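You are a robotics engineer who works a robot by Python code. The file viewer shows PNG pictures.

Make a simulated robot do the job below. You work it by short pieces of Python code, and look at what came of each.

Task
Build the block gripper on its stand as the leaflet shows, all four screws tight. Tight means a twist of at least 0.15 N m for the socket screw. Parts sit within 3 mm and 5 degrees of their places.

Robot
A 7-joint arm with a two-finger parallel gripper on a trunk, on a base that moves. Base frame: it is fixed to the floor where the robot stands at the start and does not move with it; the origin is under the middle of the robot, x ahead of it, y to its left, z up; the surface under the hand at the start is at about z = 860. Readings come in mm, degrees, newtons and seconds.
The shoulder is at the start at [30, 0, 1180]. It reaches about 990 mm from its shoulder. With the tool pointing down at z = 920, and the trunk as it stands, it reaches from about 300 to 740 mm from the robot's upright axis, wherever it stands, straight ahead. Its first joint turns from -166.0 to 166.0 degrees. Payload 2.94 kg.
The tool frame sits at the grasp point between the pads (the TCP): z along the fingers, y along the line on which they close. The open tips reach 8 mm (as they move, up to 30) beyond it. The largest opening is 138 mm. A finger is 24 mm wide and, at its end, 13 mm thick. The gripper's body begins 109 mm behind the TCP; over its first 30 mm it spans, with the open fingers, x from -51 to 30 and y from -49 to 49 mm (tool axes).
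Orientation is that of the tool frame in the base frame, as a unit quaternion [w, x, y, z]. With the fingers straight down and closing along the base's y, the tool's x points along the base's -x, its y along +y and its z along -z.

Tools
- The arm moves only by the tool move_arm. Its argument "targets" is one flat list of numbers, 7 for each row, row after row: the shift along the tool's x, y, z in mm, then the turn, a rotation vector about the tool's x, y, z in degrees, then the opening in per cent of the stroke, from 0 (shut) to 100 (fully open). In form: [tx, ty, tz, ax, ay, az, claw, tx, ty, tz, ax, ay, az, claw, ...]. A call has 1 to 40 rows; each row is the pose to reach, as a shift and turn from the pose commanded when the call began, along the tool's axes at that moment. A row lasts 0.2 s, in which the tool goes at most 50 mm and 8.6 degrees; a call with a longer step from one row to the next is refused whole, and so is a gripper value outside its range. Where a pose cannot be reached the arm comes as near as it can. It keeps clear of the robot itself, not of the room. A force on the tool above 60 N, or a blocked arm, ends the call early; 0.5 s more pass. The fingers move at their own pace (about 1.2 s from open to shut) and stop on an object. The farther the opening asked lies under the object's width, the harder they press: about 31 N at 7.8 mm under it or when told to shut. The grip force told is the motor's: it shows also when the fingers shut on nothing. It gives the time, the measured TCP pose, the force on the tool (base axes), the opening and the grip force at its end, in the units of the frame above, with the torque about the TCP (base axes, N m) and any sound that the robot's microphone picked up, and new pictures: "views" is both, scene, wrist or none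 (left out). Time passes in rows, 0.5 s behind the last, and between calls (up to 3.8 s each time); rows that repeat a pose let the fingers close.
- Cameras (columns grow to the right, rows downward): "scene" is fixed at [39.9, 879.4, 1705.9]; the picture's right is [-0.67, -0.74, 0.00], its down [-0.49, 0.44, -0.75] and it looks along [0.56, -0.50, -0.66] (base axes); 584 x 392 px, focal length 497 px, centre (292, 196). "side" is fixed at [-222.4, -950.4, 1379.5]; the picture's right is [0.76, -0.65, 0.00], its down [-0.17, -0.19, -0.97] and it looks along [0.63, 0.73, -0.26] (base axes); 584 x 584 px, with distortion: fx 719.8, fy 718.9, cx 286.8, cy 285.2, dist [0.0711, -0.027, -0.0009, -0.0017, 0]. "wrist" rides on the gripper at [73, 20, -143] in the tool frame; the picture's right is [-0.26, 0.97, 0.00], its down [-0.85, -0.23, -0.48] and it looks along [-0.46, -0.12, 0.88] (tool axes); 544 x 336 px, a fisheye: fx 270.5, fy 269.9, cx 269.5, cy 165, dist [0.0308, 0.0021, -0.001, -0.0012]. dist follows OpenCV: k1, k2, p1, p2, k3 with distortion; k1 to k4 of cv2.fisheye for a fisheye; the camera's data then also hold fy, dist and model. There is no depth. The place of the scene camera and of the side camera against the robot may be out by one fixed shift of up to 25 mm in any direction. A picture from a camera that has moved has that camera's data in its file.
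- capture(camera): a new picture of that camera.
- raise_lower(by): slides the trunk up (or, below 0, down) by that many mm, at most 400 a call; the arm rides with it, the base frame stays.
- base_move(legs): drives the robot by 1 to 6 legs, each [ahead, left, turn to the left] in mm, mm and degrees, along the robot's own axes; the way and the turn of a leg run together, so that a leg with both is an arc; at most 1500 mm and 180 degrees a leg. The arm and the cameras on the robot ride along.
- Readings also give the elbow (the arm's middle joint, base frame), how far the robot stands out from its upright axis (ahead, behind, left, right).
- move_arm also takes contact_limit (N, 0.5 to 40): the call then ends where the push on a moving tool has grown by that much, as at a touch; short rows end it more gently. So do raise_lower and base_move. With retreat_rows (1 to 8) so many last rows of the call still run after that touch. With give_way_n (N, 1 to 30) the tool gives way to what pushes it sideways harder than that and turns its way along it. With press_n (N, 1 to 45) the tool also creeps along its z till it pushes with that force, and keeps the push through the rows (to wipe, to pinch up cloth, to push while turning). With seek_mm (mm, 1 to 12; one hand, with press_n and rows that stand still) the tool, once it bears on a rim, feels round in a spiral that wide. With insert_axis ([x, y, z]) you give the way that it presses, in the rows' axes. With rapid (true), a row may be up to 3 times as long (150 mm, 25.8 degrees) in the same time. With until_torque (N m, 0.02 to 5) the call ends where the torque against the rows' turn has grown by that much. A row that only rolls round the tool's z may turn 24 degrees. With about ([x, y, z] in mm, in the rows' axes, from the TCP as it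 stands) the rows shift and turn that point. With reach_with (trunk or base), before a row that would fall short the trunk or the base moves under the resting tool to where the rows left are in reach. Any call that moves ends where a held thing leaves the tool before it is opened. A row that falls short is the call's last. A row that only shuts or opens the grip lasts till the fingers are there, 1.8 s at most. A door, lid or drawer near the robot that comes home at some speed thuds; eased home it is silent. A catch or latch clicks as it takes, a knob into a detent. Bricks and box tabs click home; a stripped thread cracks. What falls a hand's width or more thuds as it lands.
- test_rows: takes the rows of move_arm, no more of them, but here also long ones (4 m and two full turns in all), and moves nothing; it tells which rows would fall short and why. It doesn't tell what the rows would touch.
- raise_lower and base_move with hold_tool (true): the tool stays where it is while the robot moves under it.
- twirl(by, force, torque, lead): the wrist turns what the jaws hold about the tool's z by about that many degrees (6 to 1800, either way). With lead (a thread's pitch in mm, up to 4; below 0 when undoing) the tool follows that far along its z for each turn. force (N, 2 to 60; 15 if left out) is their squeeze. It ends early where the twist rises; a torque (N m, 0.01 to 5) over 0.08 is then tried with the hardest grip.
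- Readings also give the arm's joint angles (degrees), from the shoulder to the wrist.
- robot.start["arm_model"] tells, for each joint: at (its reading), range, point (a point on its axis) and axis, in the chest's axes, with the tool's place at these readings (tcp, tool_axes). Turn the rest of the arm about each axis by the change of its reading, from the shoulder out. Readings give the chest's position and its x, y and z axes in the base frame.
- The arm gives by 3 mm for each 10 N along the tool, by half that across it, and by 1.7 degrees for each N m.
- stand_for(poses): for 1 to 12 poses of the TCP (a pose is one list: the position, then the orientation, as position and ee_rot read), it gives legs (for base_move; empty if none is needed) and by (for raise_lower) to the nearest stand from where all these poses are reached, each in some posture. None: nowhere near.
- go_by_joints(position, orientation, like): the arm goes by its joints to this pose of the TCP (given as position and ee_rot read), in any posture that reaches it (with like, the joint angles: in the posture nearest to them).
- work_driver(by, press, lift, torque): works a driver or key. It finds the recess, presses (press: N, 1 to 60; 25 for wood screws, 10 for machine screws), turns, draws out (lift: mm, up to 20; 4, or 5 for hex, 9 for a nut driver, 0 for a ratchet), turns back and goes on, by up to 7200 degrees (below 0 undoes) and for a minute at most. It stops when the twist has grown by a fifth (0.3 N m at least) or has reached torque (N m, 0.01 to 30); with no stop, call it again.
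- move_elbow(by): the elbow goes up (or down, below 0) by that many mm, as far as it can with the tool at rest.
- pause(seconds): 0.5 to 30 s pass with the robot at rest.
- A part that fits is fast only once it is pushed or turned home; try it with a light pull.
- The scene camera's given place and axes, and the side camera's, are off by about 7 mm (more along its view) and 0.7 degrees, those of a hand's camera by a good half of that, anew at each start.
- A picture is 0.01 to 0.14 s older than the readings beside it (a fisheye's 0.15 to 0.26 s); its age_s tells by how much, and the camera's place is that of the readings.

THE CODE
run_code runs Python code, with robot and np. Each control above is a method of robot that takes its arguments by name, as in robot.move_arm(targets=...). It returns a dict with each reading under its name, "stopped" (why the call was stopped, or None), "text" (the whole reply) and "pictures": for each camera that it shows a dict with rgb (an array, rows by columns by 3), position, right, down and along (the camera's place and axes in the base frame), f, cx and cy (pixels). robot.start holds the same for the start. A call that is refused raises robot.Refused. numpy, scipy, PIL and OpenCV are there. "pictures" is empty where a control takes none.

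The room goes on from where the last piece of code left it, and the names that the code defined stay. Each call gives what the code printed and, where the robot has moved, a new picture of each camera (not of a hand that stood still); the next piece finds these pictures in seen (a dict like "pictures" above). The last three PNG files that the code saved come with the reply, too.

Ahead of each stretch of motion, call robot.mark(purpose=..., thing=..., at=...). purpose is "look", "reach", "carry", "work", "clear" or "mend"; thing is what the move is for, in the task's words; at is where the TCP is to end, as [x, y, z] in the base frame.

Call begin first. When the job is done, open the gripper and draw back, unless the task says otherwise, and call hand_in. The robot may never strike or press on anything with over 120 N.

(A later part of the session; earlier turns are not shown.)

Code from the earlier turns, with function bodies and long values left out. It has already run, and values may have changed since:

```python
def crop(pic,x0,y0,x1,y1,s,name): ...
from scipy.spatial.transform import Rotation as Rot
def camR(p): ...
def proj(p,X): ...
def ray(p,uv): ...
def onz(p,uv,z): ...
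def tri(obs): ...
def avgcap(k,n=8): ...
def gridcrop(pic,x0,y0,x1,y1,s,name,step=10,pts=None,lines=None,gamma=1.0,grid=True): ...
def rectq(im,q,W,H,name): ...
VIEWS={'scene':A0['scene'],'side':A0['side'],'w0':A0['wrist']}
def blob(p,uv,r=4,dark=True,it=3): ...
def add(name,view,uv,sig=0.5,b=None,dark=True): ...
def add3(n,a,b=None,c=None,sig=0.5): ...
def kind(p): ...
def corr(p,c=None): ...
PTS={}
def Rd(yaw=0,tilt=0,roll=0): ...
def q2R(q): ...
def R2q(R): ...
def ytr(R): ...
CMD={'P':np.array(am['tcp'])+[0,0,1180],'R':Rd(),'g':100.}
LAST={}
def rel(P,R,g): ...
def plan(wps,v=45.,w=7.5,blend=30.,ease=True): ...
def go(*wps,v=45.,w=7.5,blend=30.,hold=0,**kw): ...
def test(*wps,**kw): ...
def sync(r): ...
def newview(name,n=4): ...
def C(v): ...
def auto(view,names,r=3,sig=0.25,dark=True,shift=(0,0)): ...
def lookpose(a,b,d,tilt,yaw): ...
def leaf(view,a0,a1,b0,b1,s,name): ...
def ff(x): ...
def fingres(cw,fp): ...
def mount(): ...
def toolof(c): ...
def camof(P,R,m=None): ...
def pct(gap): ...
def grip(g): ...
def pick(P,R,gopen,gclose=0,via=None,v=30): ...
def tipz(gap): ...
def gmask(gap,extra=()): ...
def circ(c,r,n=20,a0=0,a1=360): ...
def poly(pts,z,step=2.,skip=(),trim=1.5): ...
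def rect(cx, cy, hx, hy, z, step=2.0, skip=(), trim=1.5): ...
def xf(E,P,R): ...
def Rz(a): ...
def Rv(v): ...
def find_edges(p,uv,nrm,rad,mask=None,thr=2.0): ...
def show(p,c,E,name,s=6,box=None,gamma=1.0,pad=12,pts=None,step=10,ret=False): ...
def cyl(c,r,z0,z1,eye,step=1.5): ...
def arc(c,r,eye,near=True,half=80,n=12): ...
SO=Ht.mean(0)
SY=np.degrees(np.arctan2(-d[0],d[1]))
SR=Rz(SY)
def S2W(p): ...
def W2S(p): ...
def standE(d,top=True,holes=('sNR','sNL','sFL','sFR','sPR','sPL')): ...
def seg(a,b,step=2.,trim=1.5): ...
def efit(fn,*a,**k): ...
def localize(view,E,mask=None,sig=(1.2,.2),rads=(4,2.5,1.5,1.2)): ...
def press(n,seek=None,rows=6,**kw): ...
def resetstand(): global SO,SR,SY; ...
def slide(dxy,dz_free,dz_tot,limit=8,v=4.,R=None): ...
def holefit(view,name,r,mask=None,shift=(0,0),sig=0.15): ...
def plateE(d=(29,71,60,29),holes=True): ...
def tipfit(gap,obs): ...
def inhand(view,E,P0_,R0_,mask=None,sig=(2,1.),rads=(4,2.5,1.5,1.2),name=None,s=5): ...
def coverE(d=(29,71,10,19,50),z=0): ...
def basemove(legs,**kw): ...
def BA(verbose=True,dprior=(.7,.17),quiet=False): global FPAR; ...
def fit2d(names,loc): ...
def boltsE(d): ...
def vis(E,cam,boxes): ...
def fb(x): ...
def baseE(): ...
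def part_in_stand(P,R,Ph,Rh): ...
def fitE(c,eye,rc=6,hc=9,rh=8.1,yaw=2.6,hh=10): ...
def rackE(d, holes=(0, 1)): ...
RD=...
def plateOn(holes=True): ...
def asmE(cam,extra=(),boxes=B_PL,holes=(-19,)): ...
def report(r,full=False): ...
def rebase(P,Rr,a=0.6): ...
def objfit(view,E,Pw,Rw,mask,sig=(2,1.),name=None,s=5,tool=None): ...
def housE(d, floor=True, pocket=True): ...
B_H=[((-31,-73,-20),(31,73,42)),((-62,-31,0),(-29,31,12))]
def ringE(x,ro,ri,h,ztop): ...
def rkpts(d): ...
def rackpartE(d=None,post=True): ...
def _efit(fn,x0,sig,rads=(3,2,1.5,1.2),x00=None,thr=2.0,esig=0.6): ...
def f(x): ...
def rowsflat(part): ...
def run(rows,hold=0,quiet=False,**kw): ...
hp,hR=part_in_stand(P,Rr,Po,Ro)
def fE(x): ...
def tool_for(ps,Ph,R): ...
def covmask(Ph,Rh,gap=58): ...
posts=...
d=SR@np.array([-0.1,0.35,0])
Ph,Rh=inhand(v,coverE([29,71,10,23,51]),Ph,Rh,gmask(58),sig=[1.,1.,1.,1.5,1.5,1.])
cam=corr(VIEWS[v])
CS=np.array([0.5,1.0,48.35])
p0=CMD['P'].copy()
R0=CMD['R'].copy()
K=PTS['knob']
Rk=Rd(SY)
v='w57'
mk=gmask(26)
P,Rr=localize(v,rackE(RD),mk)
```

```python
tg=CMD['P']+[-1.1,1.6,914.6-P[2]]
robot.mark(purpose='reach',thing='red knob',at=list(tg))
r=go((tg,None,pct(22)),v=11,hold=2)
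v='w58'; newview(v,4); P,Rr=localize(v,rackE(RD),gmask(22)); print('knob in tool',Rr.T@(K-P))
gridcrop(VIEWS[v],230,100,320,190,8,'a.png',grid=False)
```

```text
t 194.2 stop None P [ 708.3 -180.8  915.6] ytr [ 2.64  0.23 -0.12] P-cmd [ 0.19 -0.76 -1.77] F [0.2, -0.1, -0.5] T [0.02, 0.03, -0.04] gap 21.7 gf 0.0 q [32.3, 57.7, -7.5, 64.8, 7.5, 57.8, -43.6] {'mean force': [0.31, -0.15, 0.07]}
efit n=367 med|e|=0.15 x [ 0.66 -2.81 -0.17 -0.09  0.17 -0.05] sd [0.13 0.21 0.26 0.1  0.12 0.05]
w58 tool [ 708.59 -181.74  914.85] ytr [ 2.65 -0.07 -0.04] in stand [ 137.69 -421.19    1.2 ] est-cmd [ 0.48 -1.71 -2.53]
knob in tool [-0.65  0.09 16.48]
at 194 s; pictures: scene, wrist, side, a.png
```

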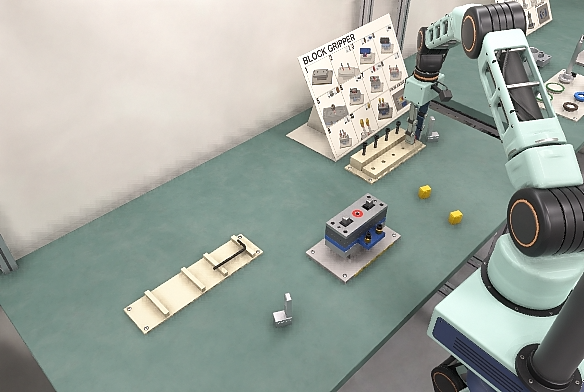

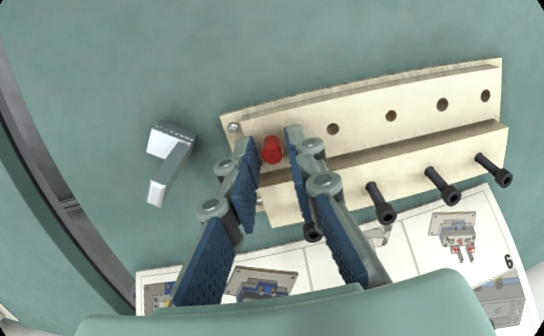

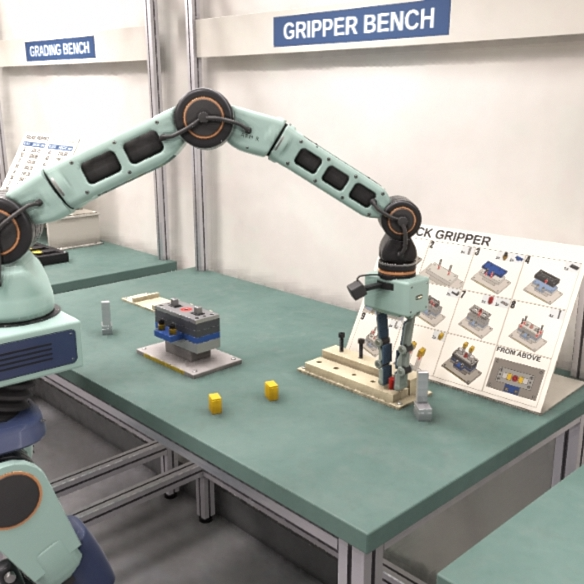

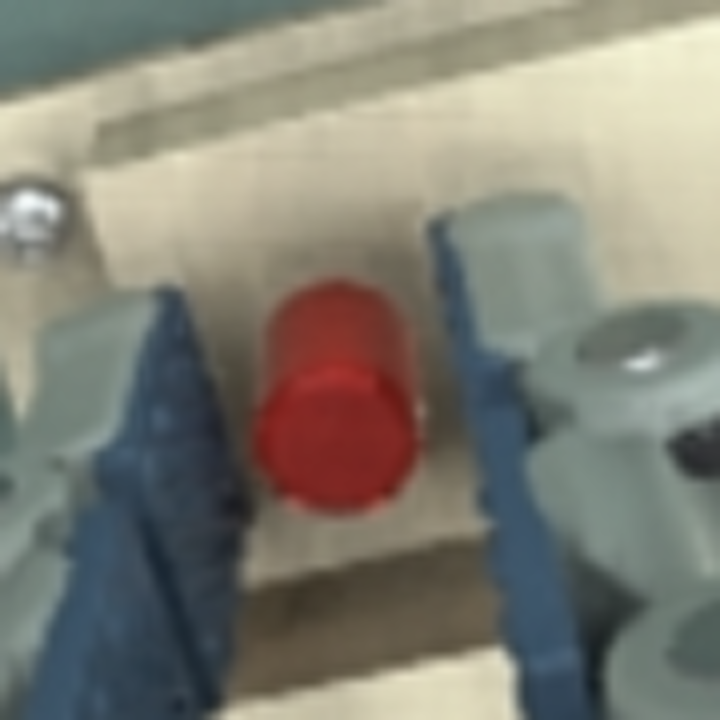

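```python
p0=CMD['P'].copy(); R0=CMD['R'].copy()
r=run([(p0,R0,pct(16)),(p0,R0,pct(11)),(p0,R0,pct(6))],hold=2)
assert 10<r['finger_gap']<15
tk=S2W(CS); 
robot.mark(purpose='carry',thing='red knob',at=[tk[0],tk[1],tk[2]+34.7])
r=go((p0+[0,0,18],None,None),v=8,contact_limit=12)
assert r['stopped'] is None
r=go((p0+[-3,5,60],None,None),([610,90,1040],None,None),([tk[0]+2,tk[1]-6,1040],None,None),([tk[0],tk[1],1017],None,None),blend=40,hold=3)
v='w59'; newview(v,6)
gridcrop(VIEWS[v],200,60,350,220,6,'a.png',grid=True)
sd=avgcap('side',8); gridcrop(sd,150,260,230,340,10,'b.png',step=5)
```

```text
t 196.0 stop None P [ 708.4 -180.8  915.6] ytr [ 2.64  0.23 -0.12] P-cmd [ 0.29 -0.76 -1.77] F [0.1, 0.0, 1.4] T [0.0, 0.01, -0.02] gap 13.8 gf 30.7 q [32.3, 57.6, -7.5, 64.8, 7.5, 57.8, -43.6] {'mean force': [0.03, 0.03, -0.02]}
t 197.2 stop None P [ 707.9 -179.4  933.4] ytr [ 2.64  0.23 -0.12] P-cmd [-0.21  0.64 -1.97] F [0.1, -0.1, -0.6] T [-0.01, -0.04, 0.0] gap 13.8 gf 31.1 q [32.3, 56.1, -7.5, 64.6, 7.3, 59.5, -43.5] {}
t 200.5 stop None P [ 550.6  234.1 1015.2] ytr [2.52 0.01 0.23] P-cmd [-1.49  0.42 -1.8 ] F [-0.5, 0.9, 0.1] T [0.05, 0.01, -0.01] gap 13.8 gf 31.2 q [-5.3, 10.3, 0.3, 128.6, 0.2, 41.2, 2.2] {'mean force': [-0.2, 0.23, -0.46]}
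at 201 s; pictures: scene, wrist, side, a.png, b.png
```

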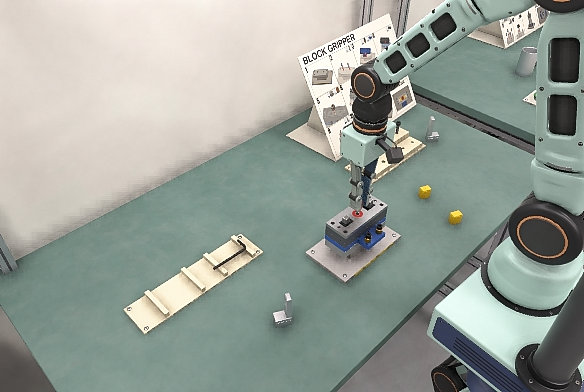

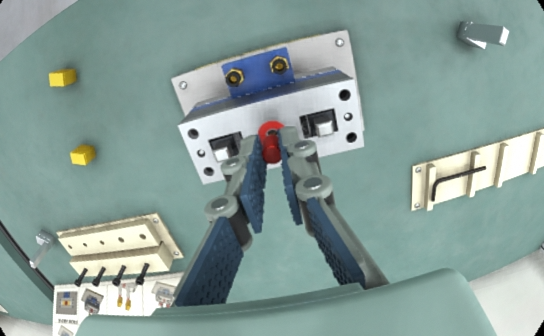

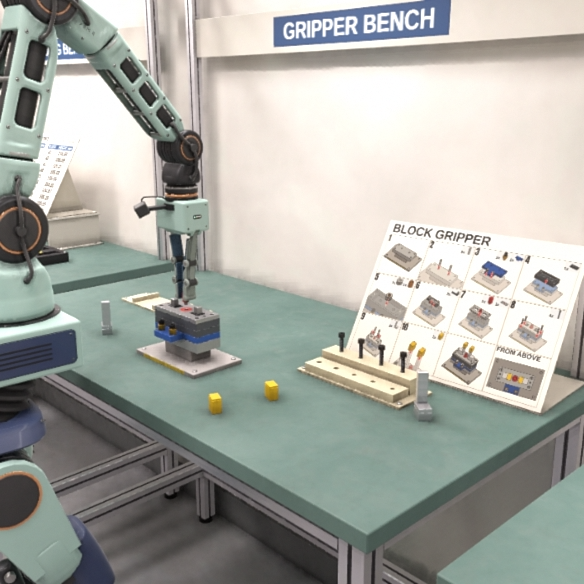

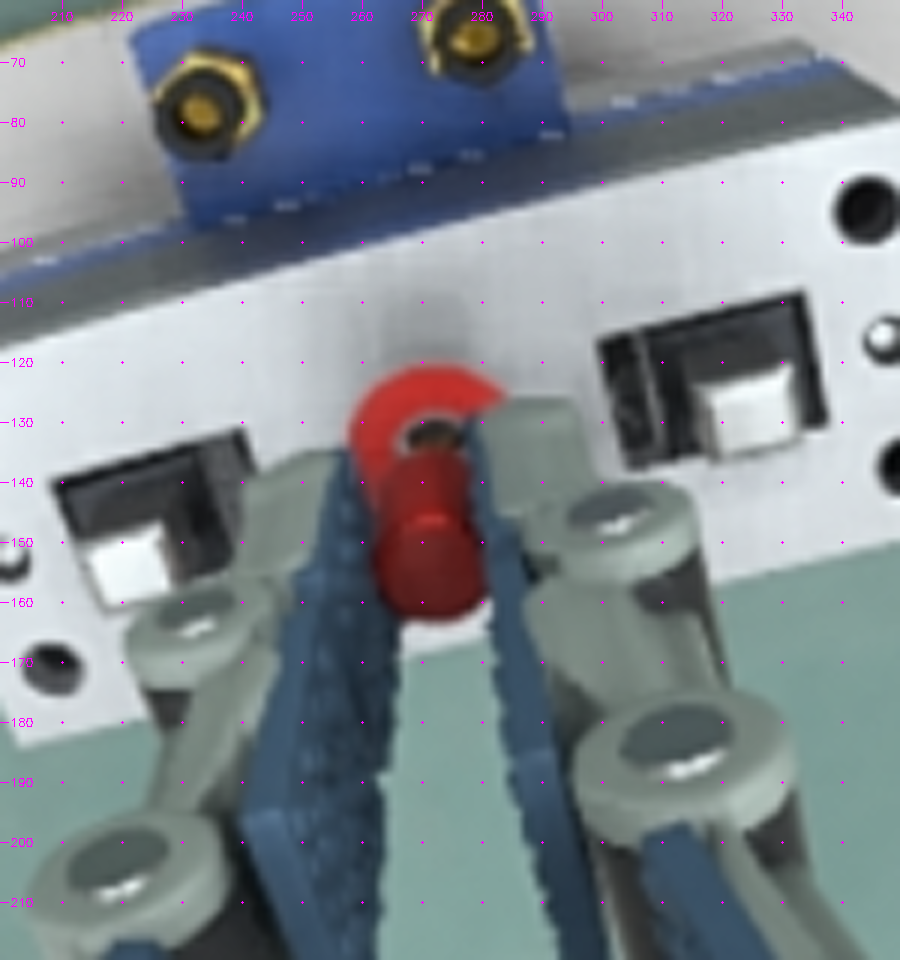

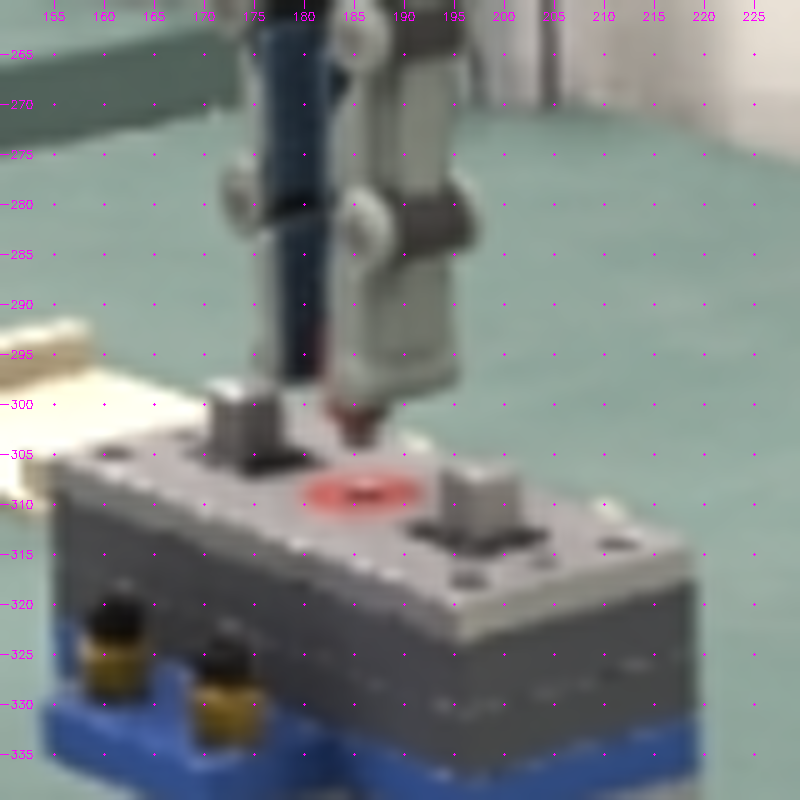

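```python
v='w59'; p=VIEWS[v]; m=mount(); mk=gmask(13.8,[np.array([[x,y,z] for x in(-8,8) for y in(-8,8) for z in(15,42)])])
cam=corr(p); P,Rr=localize(v,xf(vis(baseE(),cam,B_H+[((-30,-72,40),(30,72,49))]),SO,SR),mk)
CE=np.vstack([coverE([29,71,10,23,51]),circ([0,0,0],12.3,30)])
Pc,Rc_=objfit(v,CE,S2W(CS),SR,mk,sig=[1.5,1.5,.8,.3,.3,.5],name='a.png'); part_in_stand(P,Rr,Pc,Rc_); print('cover in tool',Pc)
def kE(x): return np.vstack([circ([x[0],x[1],16.5+x[3]],x[2],24),arc([x[0],x[1],34.7+x[3]],x[2],m['position'],True,60,10)])
x=efit(lambda x:[(p,m,kE(x),None)],[-.65,0,6.8,0],[.6,.3,.4,.4],(2,1.5,1.2))
show(p,m,np.vstack([kE(x),xf(circ([0,0,0],4.2),Pc,Rc_)]),'b.png',s=12)
```

```text
efit n=106 med|e|=0.09 x [-0.11 -0.31 -0.75 -0.01 -0.   -0.05] sd [0.46 0.54 0.31 0.17 0.18 0.07]
w59 tool [ 551.44  233.82 1014.55] ytr [ 2.64 -0.07  0.27] in stand [ -0.14   1.18 100.9 ] est-cmd [-0.65  0.15 -2.45]
efit n=275 med|e|=0.16 x [-0.19  0.62 -0.1   0.14  0.23  0.07] sd [0.08 0.09 0.18 0.21 0.23 0.09]
part in stand [ 0.69  1.62 48.46] rot [-0.14  0.23 -0.07]
cover in tool [-0.89  0.19 52.44]
efit n=30 med|e|=0.21 x [-0.51 -0.22  6.83 -0.02] sd [0.22 0.16 0.11 0.38]
at 201 s; pictures: a.png, b.png
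```

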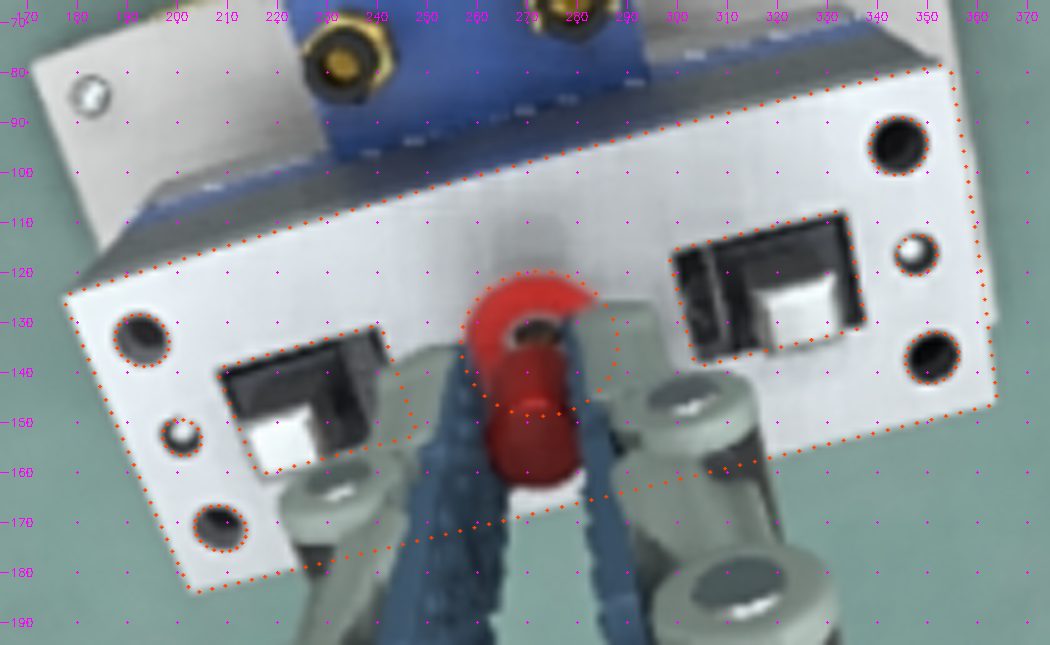

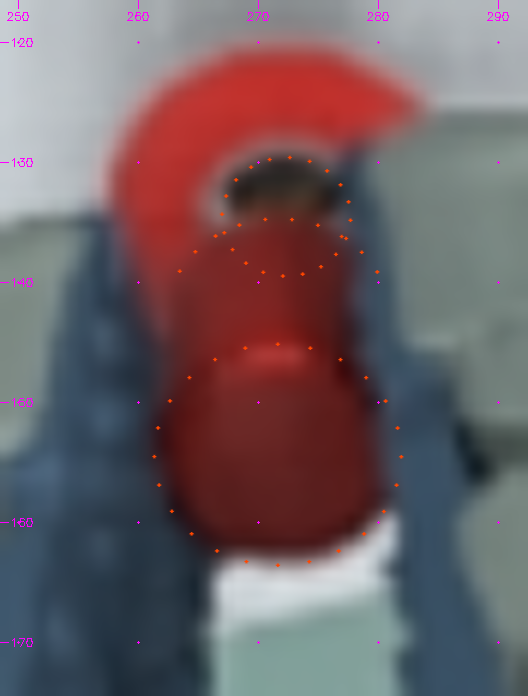

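```python
r=slide([0.25,0.25],9,21,limit=9,v=3)
v='w60'; newview(v,4); p=VIEWS[v]
Pc,Rc_=inhand(v,CE,Pc-[0,0,LAST['r'] and (1015.2-r['position'][2])],Rc_,mk,sig=[1.5,1.5,1.5,.3,.3,.5],name='a.png'); print('cover in tool',Pc)
x=efit(lambda x:[(p,m,kE(x),None)],x,[.6,.3,.1,.6],(2,1.5,1.2))
```

```text
t 202.7 stop stopped in row 7: the force on the tool changed by as much as was asked; the commanded pose now lies on the row's line, as far along as the tool got P [551.8 234.5 999.4] ytr [2.64 0.   0.11] P-cmd [-0.54  0.57  0.  ] F [0.2, 1.0, 0.2] T [-0.09, -0.07, -0.02] gap 13.8 gf 30.5 q [-5.5, 12.4, 0.3, 129.4, 0.0, 38.1, 2.4] {'heard': 'snap'}
efit n=266 med|e|=0.15 x [ 0.54 -0.14 -1.26 -0.06  0.15  0.03] sd [0.07 0.09 0.16 0.21 0.21 0.09]
cover in tool [-0.35  0.05 35.38]
efit n=31 med|e|=0.22 x [-0.49 -0.28  6.82 -0.03] sd [0.28 0.17 0.08 0.53]
at 203 s; pictures: scene, wrist, side, a.png
```

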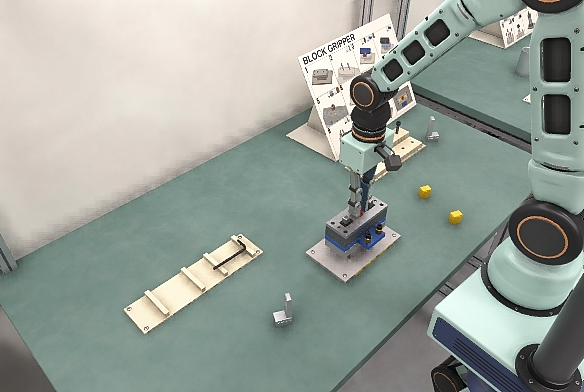

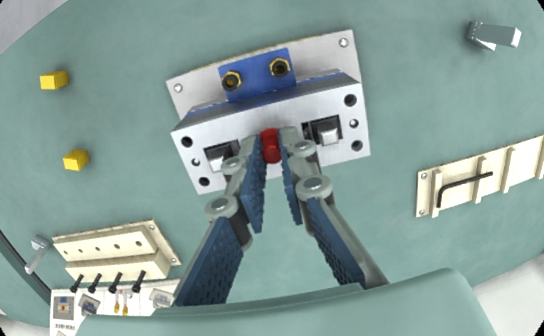

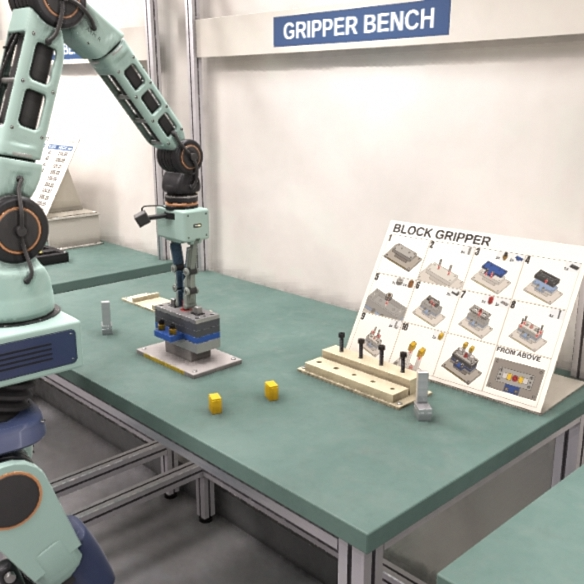

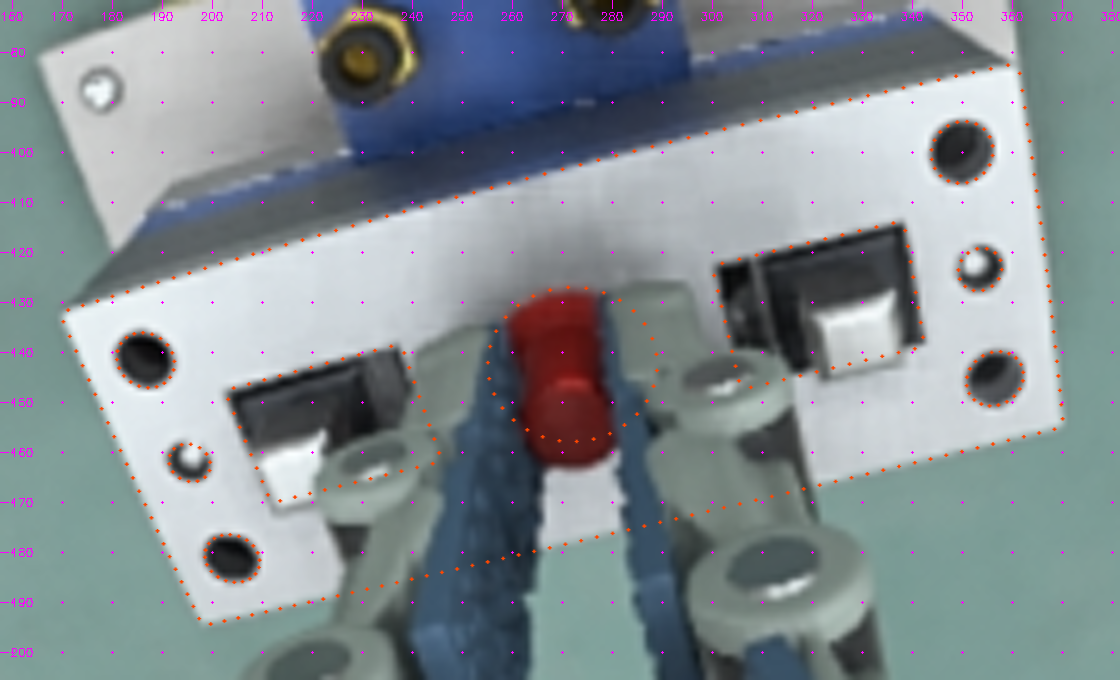

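```python
robot.mark(purpose='work',thing='red knob',at=list(CMD['P']-[0,0,1]))
r=press(10,rows=3)
def screwE(b,t,cam,zb=892.2,rs=4.,rh=6.5,hh=8.,base=True):
    # b: xy at the step's top; t: xyz of the middle of the head's top
    eye=cam['position']; ax=np.array([t[0]-b[0],t[1]-b[1],t[2]-zb]); L=np.linalg.norm(ax); ax/=L
    R=Rot.align_vectors([ax],[[0,0,1]])[0].as_matrix(); e=R.T@(eye-np.array(t))
    hid=rh*abs(e[2])/np.hypot(e[0],e[1])*.75
    E=[arc([0,0,0],rh-.2,e,False,85,12),arc([0,0,-hh],rh,e,True,80,10),cyl([0,0],rh,-hh+1,-1,e,2)]
    if L-hh-hid>4: E+=[cyl([0,0],rs,-L+1,-hh-hid,e,2)]
    if base: E+=[arc([0,0,-L],rs+.2,e,True,70,8)]
    return xf(np.vstack(E),np.array(t),R)
SC={}
for k in (1,2,3):
    t=PTS['scr%d'%k]
    x=efit(lambda x:[(VIEWS[v],VIEWS[v]['cam'],screwE(x[:2],x[2:5],VIEWS[v]['cam'],rs=x[5],rh=x[6],hh=x[7]),None) for v in('w57','w58')],[t[0],t[1],*t,4,6.5,8],[1.5,1.5,1.5,1.5,1,.3,.3,.7],(3,2,1.5,1.2)); SC[k]=x
E=np.vstack([screwE(x[:2],x[2:5],VIEWS['w58']['cam'],rs=x[5],rh=x[6],hh=x[7]) for x in SC.values()])
show(VIEWS['w58'],VIEWS['w58']['cam'],E,'a.png',s=7,gamma=.7)
```

```text
t 203.4 stop None P [551.7 234.4 999.4] ytr [ 2.64  0.11 -0.  ] P-cmd [0. 0. 0.] F [-0.3, 0.4, 11.3] T [-0.08, 0.0, 0.02] gap 13.8 gf 30.3 q [-5.5, 12.6, 0.3, 129.3, 0.1, 38.1, 2.4] {'mean force': [-0.45, -0.01, 8.82]}
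efit n=120 med|e|=0.09 x [748.93 -14.07 749.62 -13.05 930.5    3.84   6.37   8.05] sd [0.21 0.26 0.61 0.79 0.57 0.08 0.11 0.38]
efit n=118 med|e|=0.09 x [751.17 -64.23 752.04 -63.6  930.55   3.9    6.34   8.17] sd [0.22 0.2  0.69 0.59 0.65 0.08 0.11 0.4 ]
efit n=109 med|e|=0.14 x [ 753.6  -114.52  754.63 -113.99  930.45    3.94    6.35    8.09] sd [0.23 0.15 0.77 0.34 0.72 0.08 0.11 0.46]
at 203 s; pictures: scene, wrist, side, a.png
```

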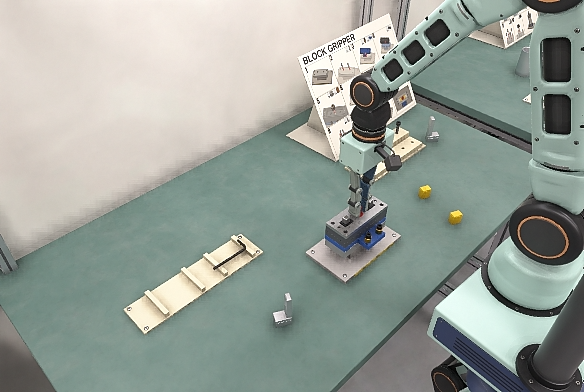

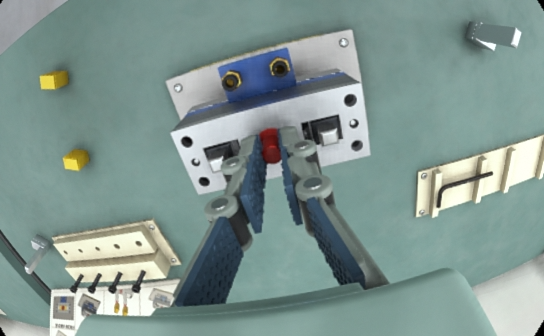

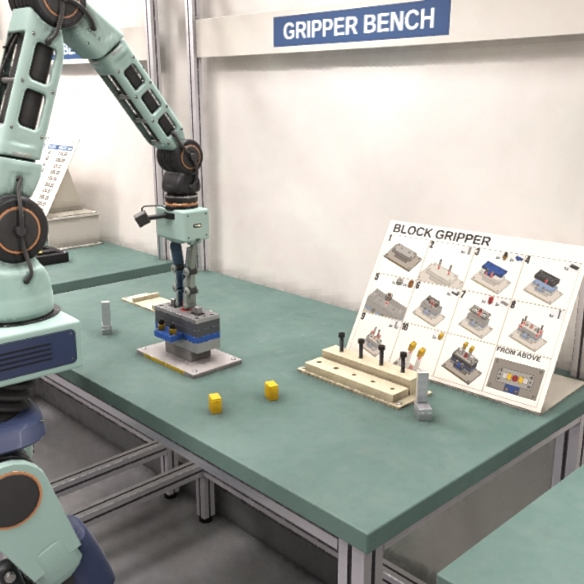

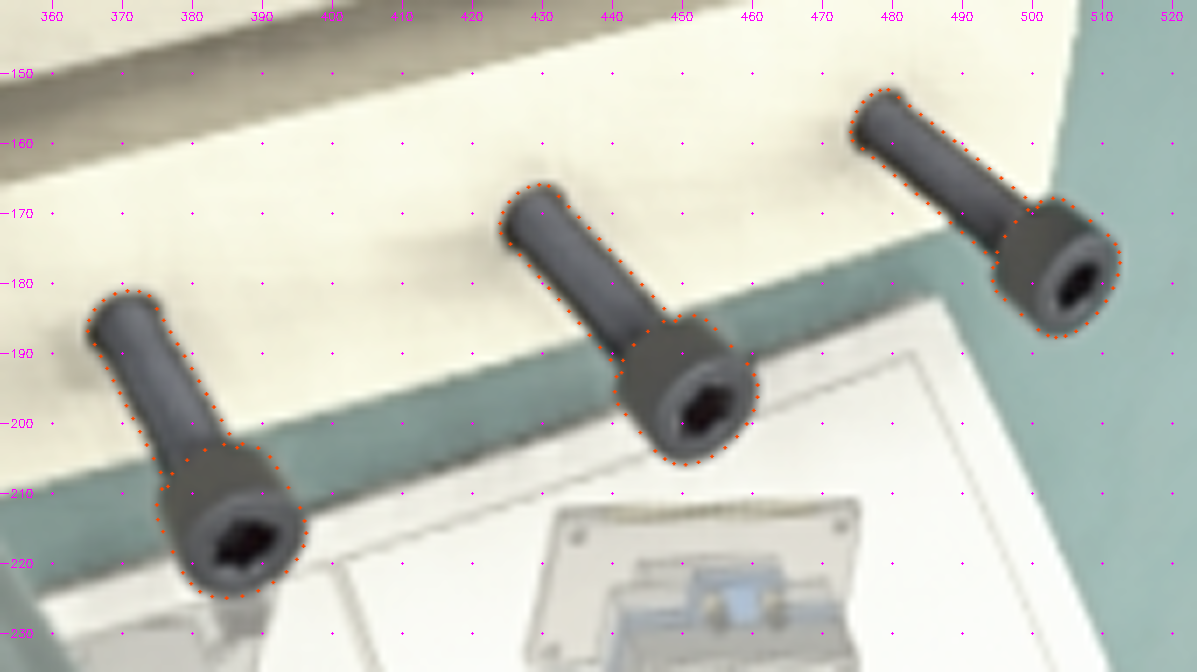

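```python
p0=CMD['P']+[0.3,-0.3,0]; R0=Rd(SY); CMD['P']=CMD['P']-[0,0,1.5]
robot.mark(purpose='clear',thing='red knob',at=list(p0+[0,0,30]))
run([(p0,R0,pct(17)),(p0+[0,0,.5],R0,pct(23)),(p0+[0,0,2],R0,pct(24)),(p0+[0,0,9],R0,pct(24)),(p0+[0,0,22],R0,pct(26))])
SCR={1:np.array([748.95,-13.9,931.]),2:np.array([751.2,-64.1,931.]),3:np.array([753.6,-114.4,931.]),4:np.array([756.0,-164.6,931.])}
def fetch(k,yaw,first=None):
    S=SCR[k]; R=Rd(yaw)
    robot.mark(purpose='reach',thing='socket screw',at=[S[0],S[1],952.7])
    p=CMD['P']; d=S-p; d[2]=0; d/=np.linalg.norm(d)
    r=go(([p[0]+15*d[0],p[1]+15*d[1],1036],None,pct(28)),([S[0]-12*d[0],S[1]-12*d[1],1005],R,pct(28)),([S[0],S[1],975],R,pct(28)),([S[0],S[1],955],R,pct(28)),blend=30,hold=3,v=42)
    return r
r=fetch(1,SY-6)
def rackfit(v,k,gap):
    newview(v,6); P,Rr=localize(v,rackE(RD),gmask(gap)); p=VIEWS[v]; S=SCR[k]
    x=efit(lambda x:[(p,p['cam'],screwE(x[:2],[x[0],x[1],x[2]],p['cam'],rs=3.9,rh=6.4),None)],S,[1,1,1],(3,2,1.5,1.2))
    show(p,p['cam'],screwE(x[:2],x,p['cam'],rs=3.9,rh=6.4),'a.png',s=10,gamma=.7); print('head in tool',Rr.T@(x-P),'world off',x-P); return P,Rr,x
P,Rr,x=rackfit('w61',1,28)
```

```text
t 205.0 stop None P [ 552.5  235.5 1017.8] ytr [ 2.64  0.11 -0.  ] P-cmd [ 0.5  1.4 -3.6] F [-0.4, 0.1, 0.5] T [-0.02, 0.0, -0.01] gap 25.5 gf 0.1 q [-5.5, 10.0, 0.4, 128.3, 0.0, 41.6, 2.5] {}
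t 207.9 stop None P [748.6 -13.8 952.6] ytr [-3.09  0.01 -0.23] P-cmd [-0.35  0.1  -2.4 ] F [-0.2, -0.4, -0.1] T [0.02, 0.02, 0.02] gap 28.0 gf 0.1 q [17.3, 47.1, -5.4, 78.9, 4.7, 54.1, -21.2] {'mean force': [-0.03, 0.04, -0.05]}
efit n=390 med|e|=0.16 x [ 0.92 -1.3   0.91  0.07  0.21 -0.07] sd [0.2  0.17 0.31 0.1  0.14 0.03]
w61 tool [749.32 -14.15 951.72] ytr [-3.05 -0.06 -0.02] in stand [ 186.1  -255.65   38.07] est-cmd [ 0.37 -0.25 -3.28]
efit n=53 med|e|=0.18 x [748.77 -14.14 931.78] sd [0.21 0.11 0.52]
head in tool [ 0.53 -0.02 19.94] world off [ -0.55   0.01 -19.94]
at 208 s; pictures: scene, wrist, side, a.png
```

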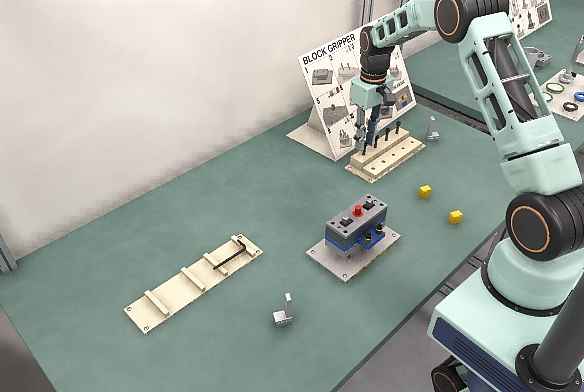

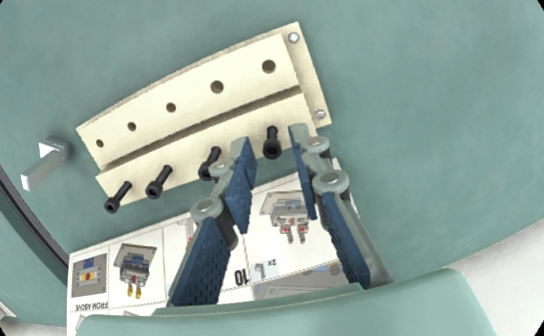

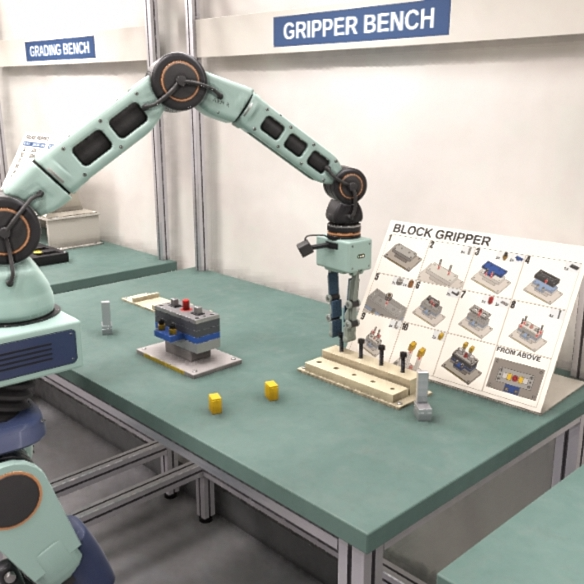

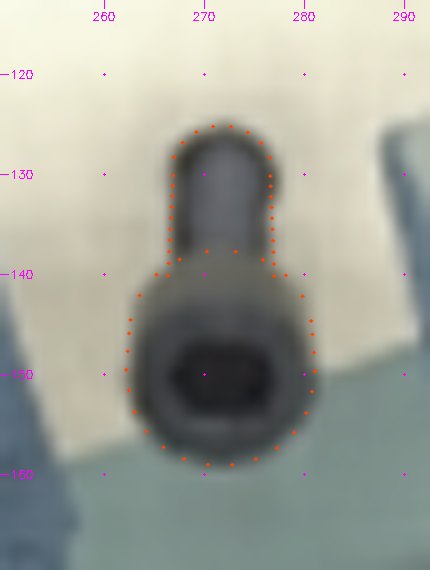

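```python
CS=np.array([0.6,1.2,48.4])
HOLE={'FR':CS+[18,-61,0],'NR':CS+[-18,-61,0],'FL':CS+[18,61,0],'NL':CS+[-18,61,0]}
p0=CMD['P']+[-0.2,0,0]; R0=CMD['R'].copy()
r=run([(p0,R0,pct(20)),(p0,R0,pct(14)),(p0,R0,pct(9)),(p0,R0,pct(5))],hold=2)
assert 10<r['finger_gap']<15
h=S2W(HOLE['FR'])
robot.mark(purpose='carry',thing='socket screw',at=[h[0],h[1],h[2]+40])
r=go((p0+[0,0,38],None,None),v=10,contact_limit=12)
assert r['stopped'] is None
r=go((p0+[-4,4,85],None,None),([h[0]+25,h[1]-30,1078],None,None),([h[0],h[1],1072],None,None),([h[0],h[1],1062],None,None),blend=35,hold=3,v=40)
v='w62'; newview(v,8)
gridcrop(VIEWS[v],220,70,330,180,8,'a.png',grid=True,gamma=.7)
sd=avgcap('side',10); gridcrop(sd,175,255,235,330,10,'b.png',step=5)
sc=avgcap('scene',10); gridcrop(sc,345,160,405,230,10,'c.png',step=5)
```

```text
t 210.1 stop None P [748.6 -13.7 952.4] ytr [-3.09  0.01 -0.23] P-cmd [-0.15  0.2  -2.6 ] F [-0.8, -0.7, -0.1] T [0.02, -0.01, 0.0] gap 13.5 gf 31.4 q [17.3, 47.1, -5.4, 78.9, 4.7, 54.1, -21.2] {'mean force': [0.01, 0.0, 0.29]}
t 212.2 stop None P [748.4 -13.8 990.1] ytr [-3.09  0.12 -0.23] P-cmd [-0.35  0.1  -2.9 ] F [0.4, -0.4, 0.3] T [0.02, -0.02, -0.01] gap 13.5 gf 30.7 q [17.2, 44.1, -5.6, 77.6, 4.3, 58.4, -21.1] {}
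t 214.9 stop None P [ 573.3  175.7 1057.7] ytr [-3.09 -0.11 -0.  ] P-cmd [ 0.33  1.93 -4.3 ] F [-0.5, 0.4, -0.3] T [0.0, -0.01, 0.0] gap 13.5 gf 30.7 q [1.3, 8.6, -2.4, 121.9, 0.5, 49.5, -1.5] {'mean force': [-0.38, -0.23, -0.28]}
at 215 s; pictures: scene, wrist, side, a.png, b.png, c.png
```

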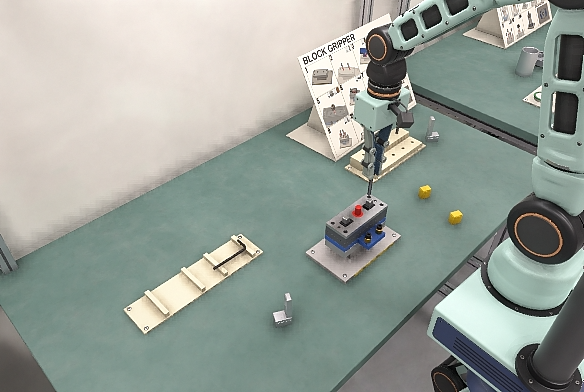

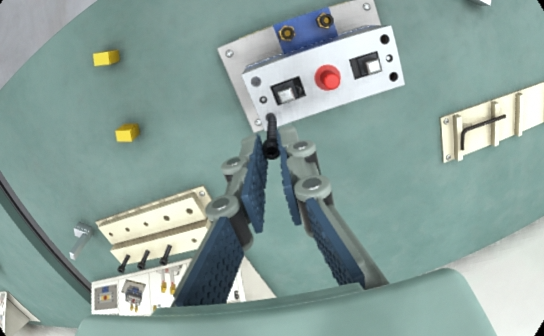

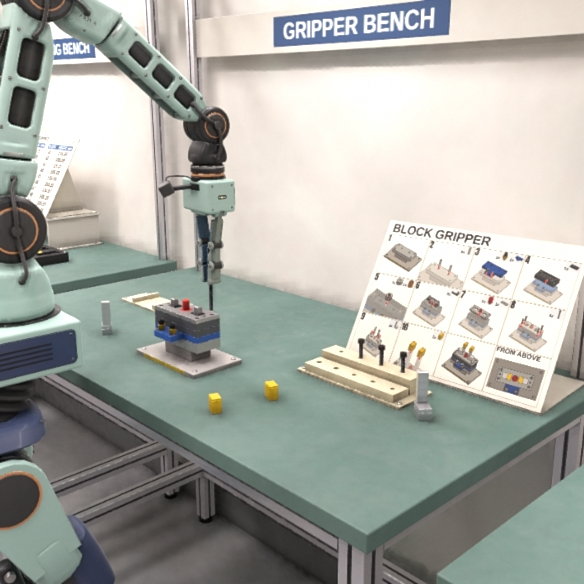

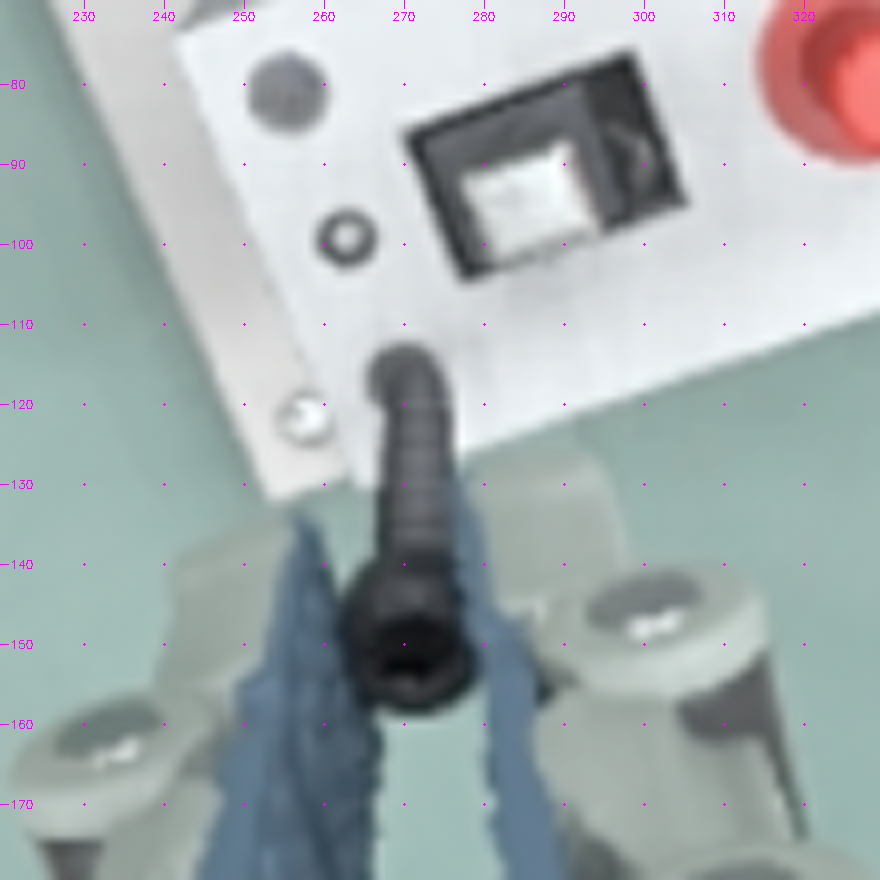

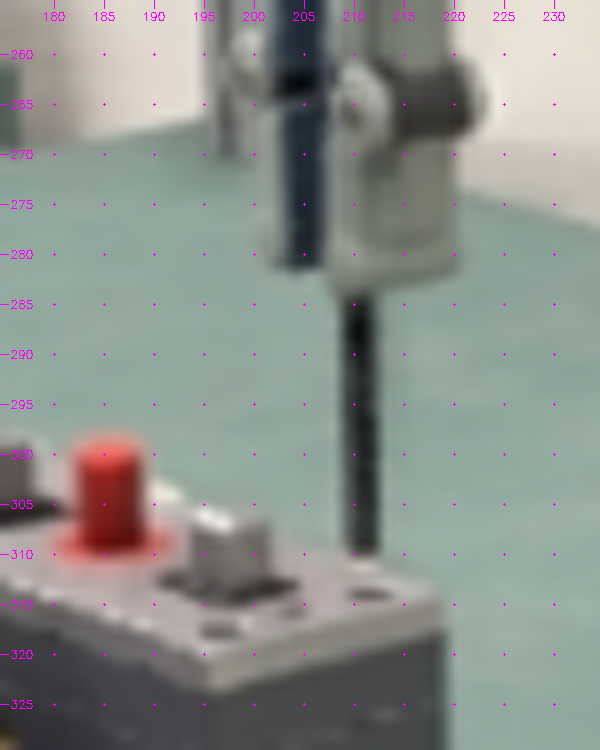

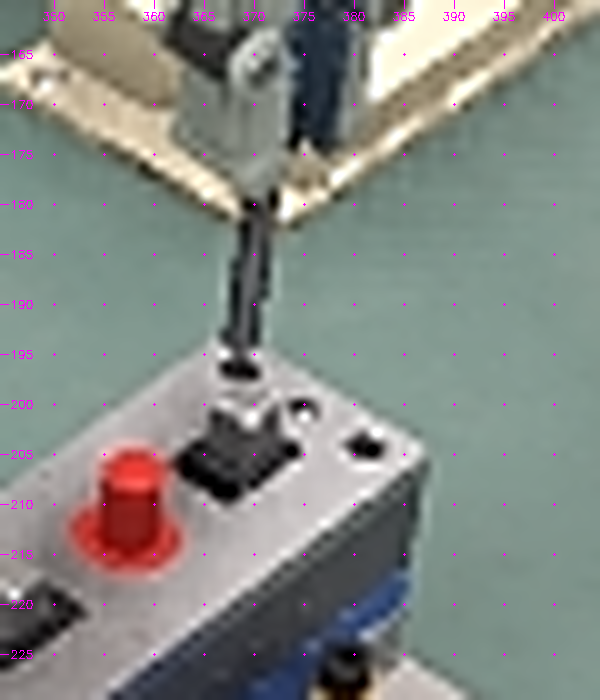

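```python
B_C=B_H+[((-30,-72,40),(30,72,49))]
def scrmask(gap): return gmask(gap,[np.array([[x,y,z] for x in(-7,7) for y in(-7,7) for z in(19,29)]),np.array([[x,y,z] for x in(-5,5) for y in(-5,5) for z in(28,89)])])
CE2=np.vstack([rect(0,0,29,71,0,2.5)]+[circ([x,y,0],4.5) for x in(-18,18) for y in(-61,61)]+[circ([0,y,0],3.3,14) for y in(-61,61)]+[rect(0,s*37,10,14,0,2.5) for s in(-1,1)])
B_POST=[((-5,35.5,48),(7.5,47,65)),((-6,-44,48),(6.5,-32.5,65)),((-6.5,-6,48),(7.5,8,67))]
def covfit(v,mk,name=None,base=True):
    p=VIEWS[v]; cam=corr(p)
    if base: P,Rr=localize(v,xf(vis(baseE(),cam,B_C),SO,SR),mk)
    else: P,Rr=toolof(cam); p['cam']=cam; p['tool']=(P,Rr)
    E=CE2.copy(); E[:,:3]+=CS; E=vis(E,cam,B_POST); E[:,:3]-=CS
    Pc,Rc=objfit(v,E,S2W(CS),SR,mk,sig=[1.5,1.5,1.,.25,.25,.4],name=name,s=4); part_in_stand(P,Rr,Pc,Rc); return P,Rr,Pc,Rc
def heldE(x,L=68.):
    # x: head x,y,z ; tip dx,dy
    t=np.array(x[:3]); ax=np.array([x[3],x[4],L]); ax/=np.linalg.norm(ax); R=Rot.align_vectors([-ax],[[0,0,-1]])[0].as_matrix()
    e=R.T@(m['position']-t)
    E=[arc([0,0,0],6.3,e,False,60,10),circ([0,0,0],3.2,12),cyl([0,0],3.9,20,L-8,e,2)]
    return xf(np.vstack(E),t,R)
def scrfit(v,x0=(0.4,-.2,20,0,0),name=None):
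    p=VIEWS[v]; x=efit(lambda x:[(p,m,heldE(x),None)],x0,[.4,.3,.6,.8,.8],(2,1.5,1.2))
    if name: show(p,m,np.vstack([heldE(x),circ([x[0]+x[3],x[1]+x[4],x[2]+68],3.5)]),name,s=12,gamma=.7)
    return x
P,Rr,Pc,Rc=covfit('w62',scrmask(13.5),'a.png'); xs=scrfit('w62',name='b.png')
ht=Pc+Rc@(HOLE['FR']-CS); print('hole in tool',ht,'tip',xs[:3]+[xs[3],xs[4],68])
# side view: shank centre line against the plumb line over the hole
def sidecheck(sd,hs,z0=12,z1=58):
    c=corr(sd); g=sd['rgbf'].mean(2); out=[]
    from scipy.ndimage import map_coordinates
    def dark(uv,w=4):
        us=np.linspace(-w,w,41); val=map_coordinates(g,[np.full(41,uv[1]),uv[0]+us],order=1); bg=np.linspace(val[:4].mean(),val[-4:].mean(),41); d=np.clip(1-val/bg,0,None); return (d*us).sum()/d.sum()
    sc=np.linalg.norm(S2W(hs)-c['position'])/c['f']
    for z in (0,)+tuple(np.linspace(z0,z1,6)): out.append((z,round(dark(proj(c,S2W(hs+[0,0,z]))[0])*sc,2)))
    print('side offsets (mm right)',out,'right',c['right'])
sidecheck(sd,HOLE['FR'])
```

```text
efit n=92 med|e|=0.09 x [-0.04  0.82 -0.02  0.08  0.02  0.1 ] sd [0.58 0.62 0.46 0.16 0.17 0.1 ]
w62 tool [ 573.15  175.29 1056.72] ytr [-3.05 -0.06  0.13] in stand [ 18.84 -58.29 143.07] est-cmd [ 0.17  1.52 -5.28]
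efit n=294 med|e|=0.16 x [ 0.18  0.24  0.23 -0.07  0.14 -0.  ] sd [0.07 0.09 0.26 0.22 0.22 0.07]
part in stand [ 0.45  1.46 48.17] rot [0.09 0.13 0.  ]
efit n=59 med|e|=0.14 x [ 0.58 -0.31 20.1  -0.21  0.41] sd [0.26 0.17 0.49 0.74 0.34]
hole in tool [ 0.16 -1.51 95.03] tip [ 0.37  0.1  88.1 ]
side offsets (mm right) [(0, np.float64(0.1)), (np.float64(12.0), np.float64(-0.68)), (np.float64(21.2), np.float64(-0.47)), (np.float64(30.4), np.float64(-0.24)), (np.float64(39.599999999999994), np.float64(-0.27)), (np.float64(48.8), np.float64(-0.07)), (np.float64(58.0), np.float64(0.05))] right [ 0.76 -0.65 -0.  ]
at 215 s; pictures: a.png, b.png
```

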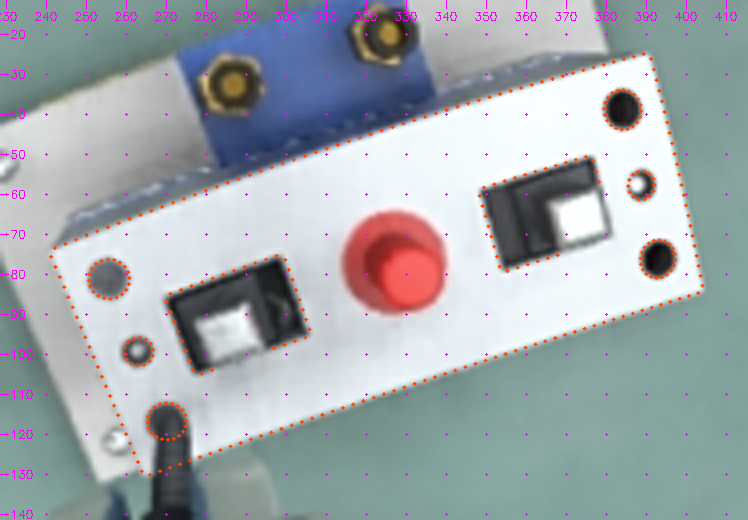

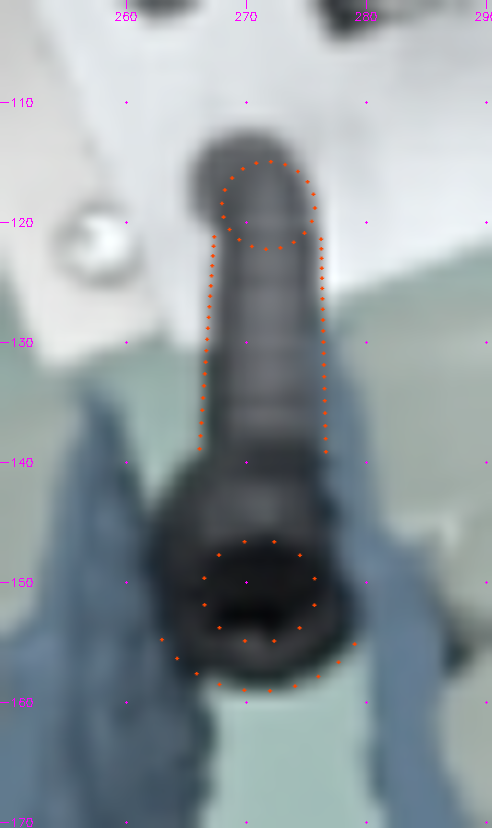

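```python
r=slide([0.05,-1.15],5,13,limit=4,v=3)
print(r['stopped'])
if r['stopped'] is None:
    r=run([(CMD['P']+[0,0,-z],CMD['R'],CMD['g']) for z in list(np.arange(5,41,5))+[43,46,49]],contact_limit=4)
v='w63'; newview(v,6); P,Rr,Pc,Rc=covfit('w63',scrmask(13.5),'a.png'); ht=Pc+Rc@(HOLE['FR']-CS); print('hole in tool',ht)
gridcrop(VIEWS[v],220,70,330,180,8,'b.png',grid=True,gamma=.7)
sd=avgcap('side',10); gridcrop(sd,175,265,235,340,10,'c.png',step=5)
```

```text
t 216.5 stop None P [ 573.6  173.9 1046.2] ytr [-3.09 -0.11 -0.  ] P-cmd [ 0.58  1.28 -2.8 ] F [0.1, -0.1, -1.2] T [0.01, -0.01, 0.01] gap 13.5 gf 30.7 q [1.6, 9.8, -2.5, 122.7, 0.6, 47.5, -2.0] {}
None
t 219.1 stop None P [573.8 172.6 997. ] ytr [-3.09  0.01 -0.23] P-cmd [ 0.78 -0.02 -3.  ] F [-0.4, -1.4, 0.1] T [-0.02, -0.03, 0.02] gap 13.5 gf 30.8 q [1.4, 15.3, -2.4, 125.7, 0.7, 39.0, -1.8] {}
efit n=70 med|e|=0.10 x [ 0.3  -0.48  1.35  0.03  0.03 -0.  ] sd [0.43 0.5  0.48 0.18 0.18 0.1 ]
w63 tool [573.33 174.1  996.87] ytr [-3.07 -0.06 -0.13] in stand [ 18.97 -59.49  83.22] est-cmd [ 0.31  1.48 -3.13]
efit n=263 med|e|=0.17 x [-0.08  0.75  0.38  0.04  0.3  -0.08] sd [0.06 0.1  0.21 0.2  0.19 0.07]
part in stand [ 0.75  1.93 48.02] rot [-0.01  0.3   0.08]
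hole in tool [ 0.14  0.51 35.28]
at 219 s; pictures: scene, wrist, side, a.png, b.png, c.png
```

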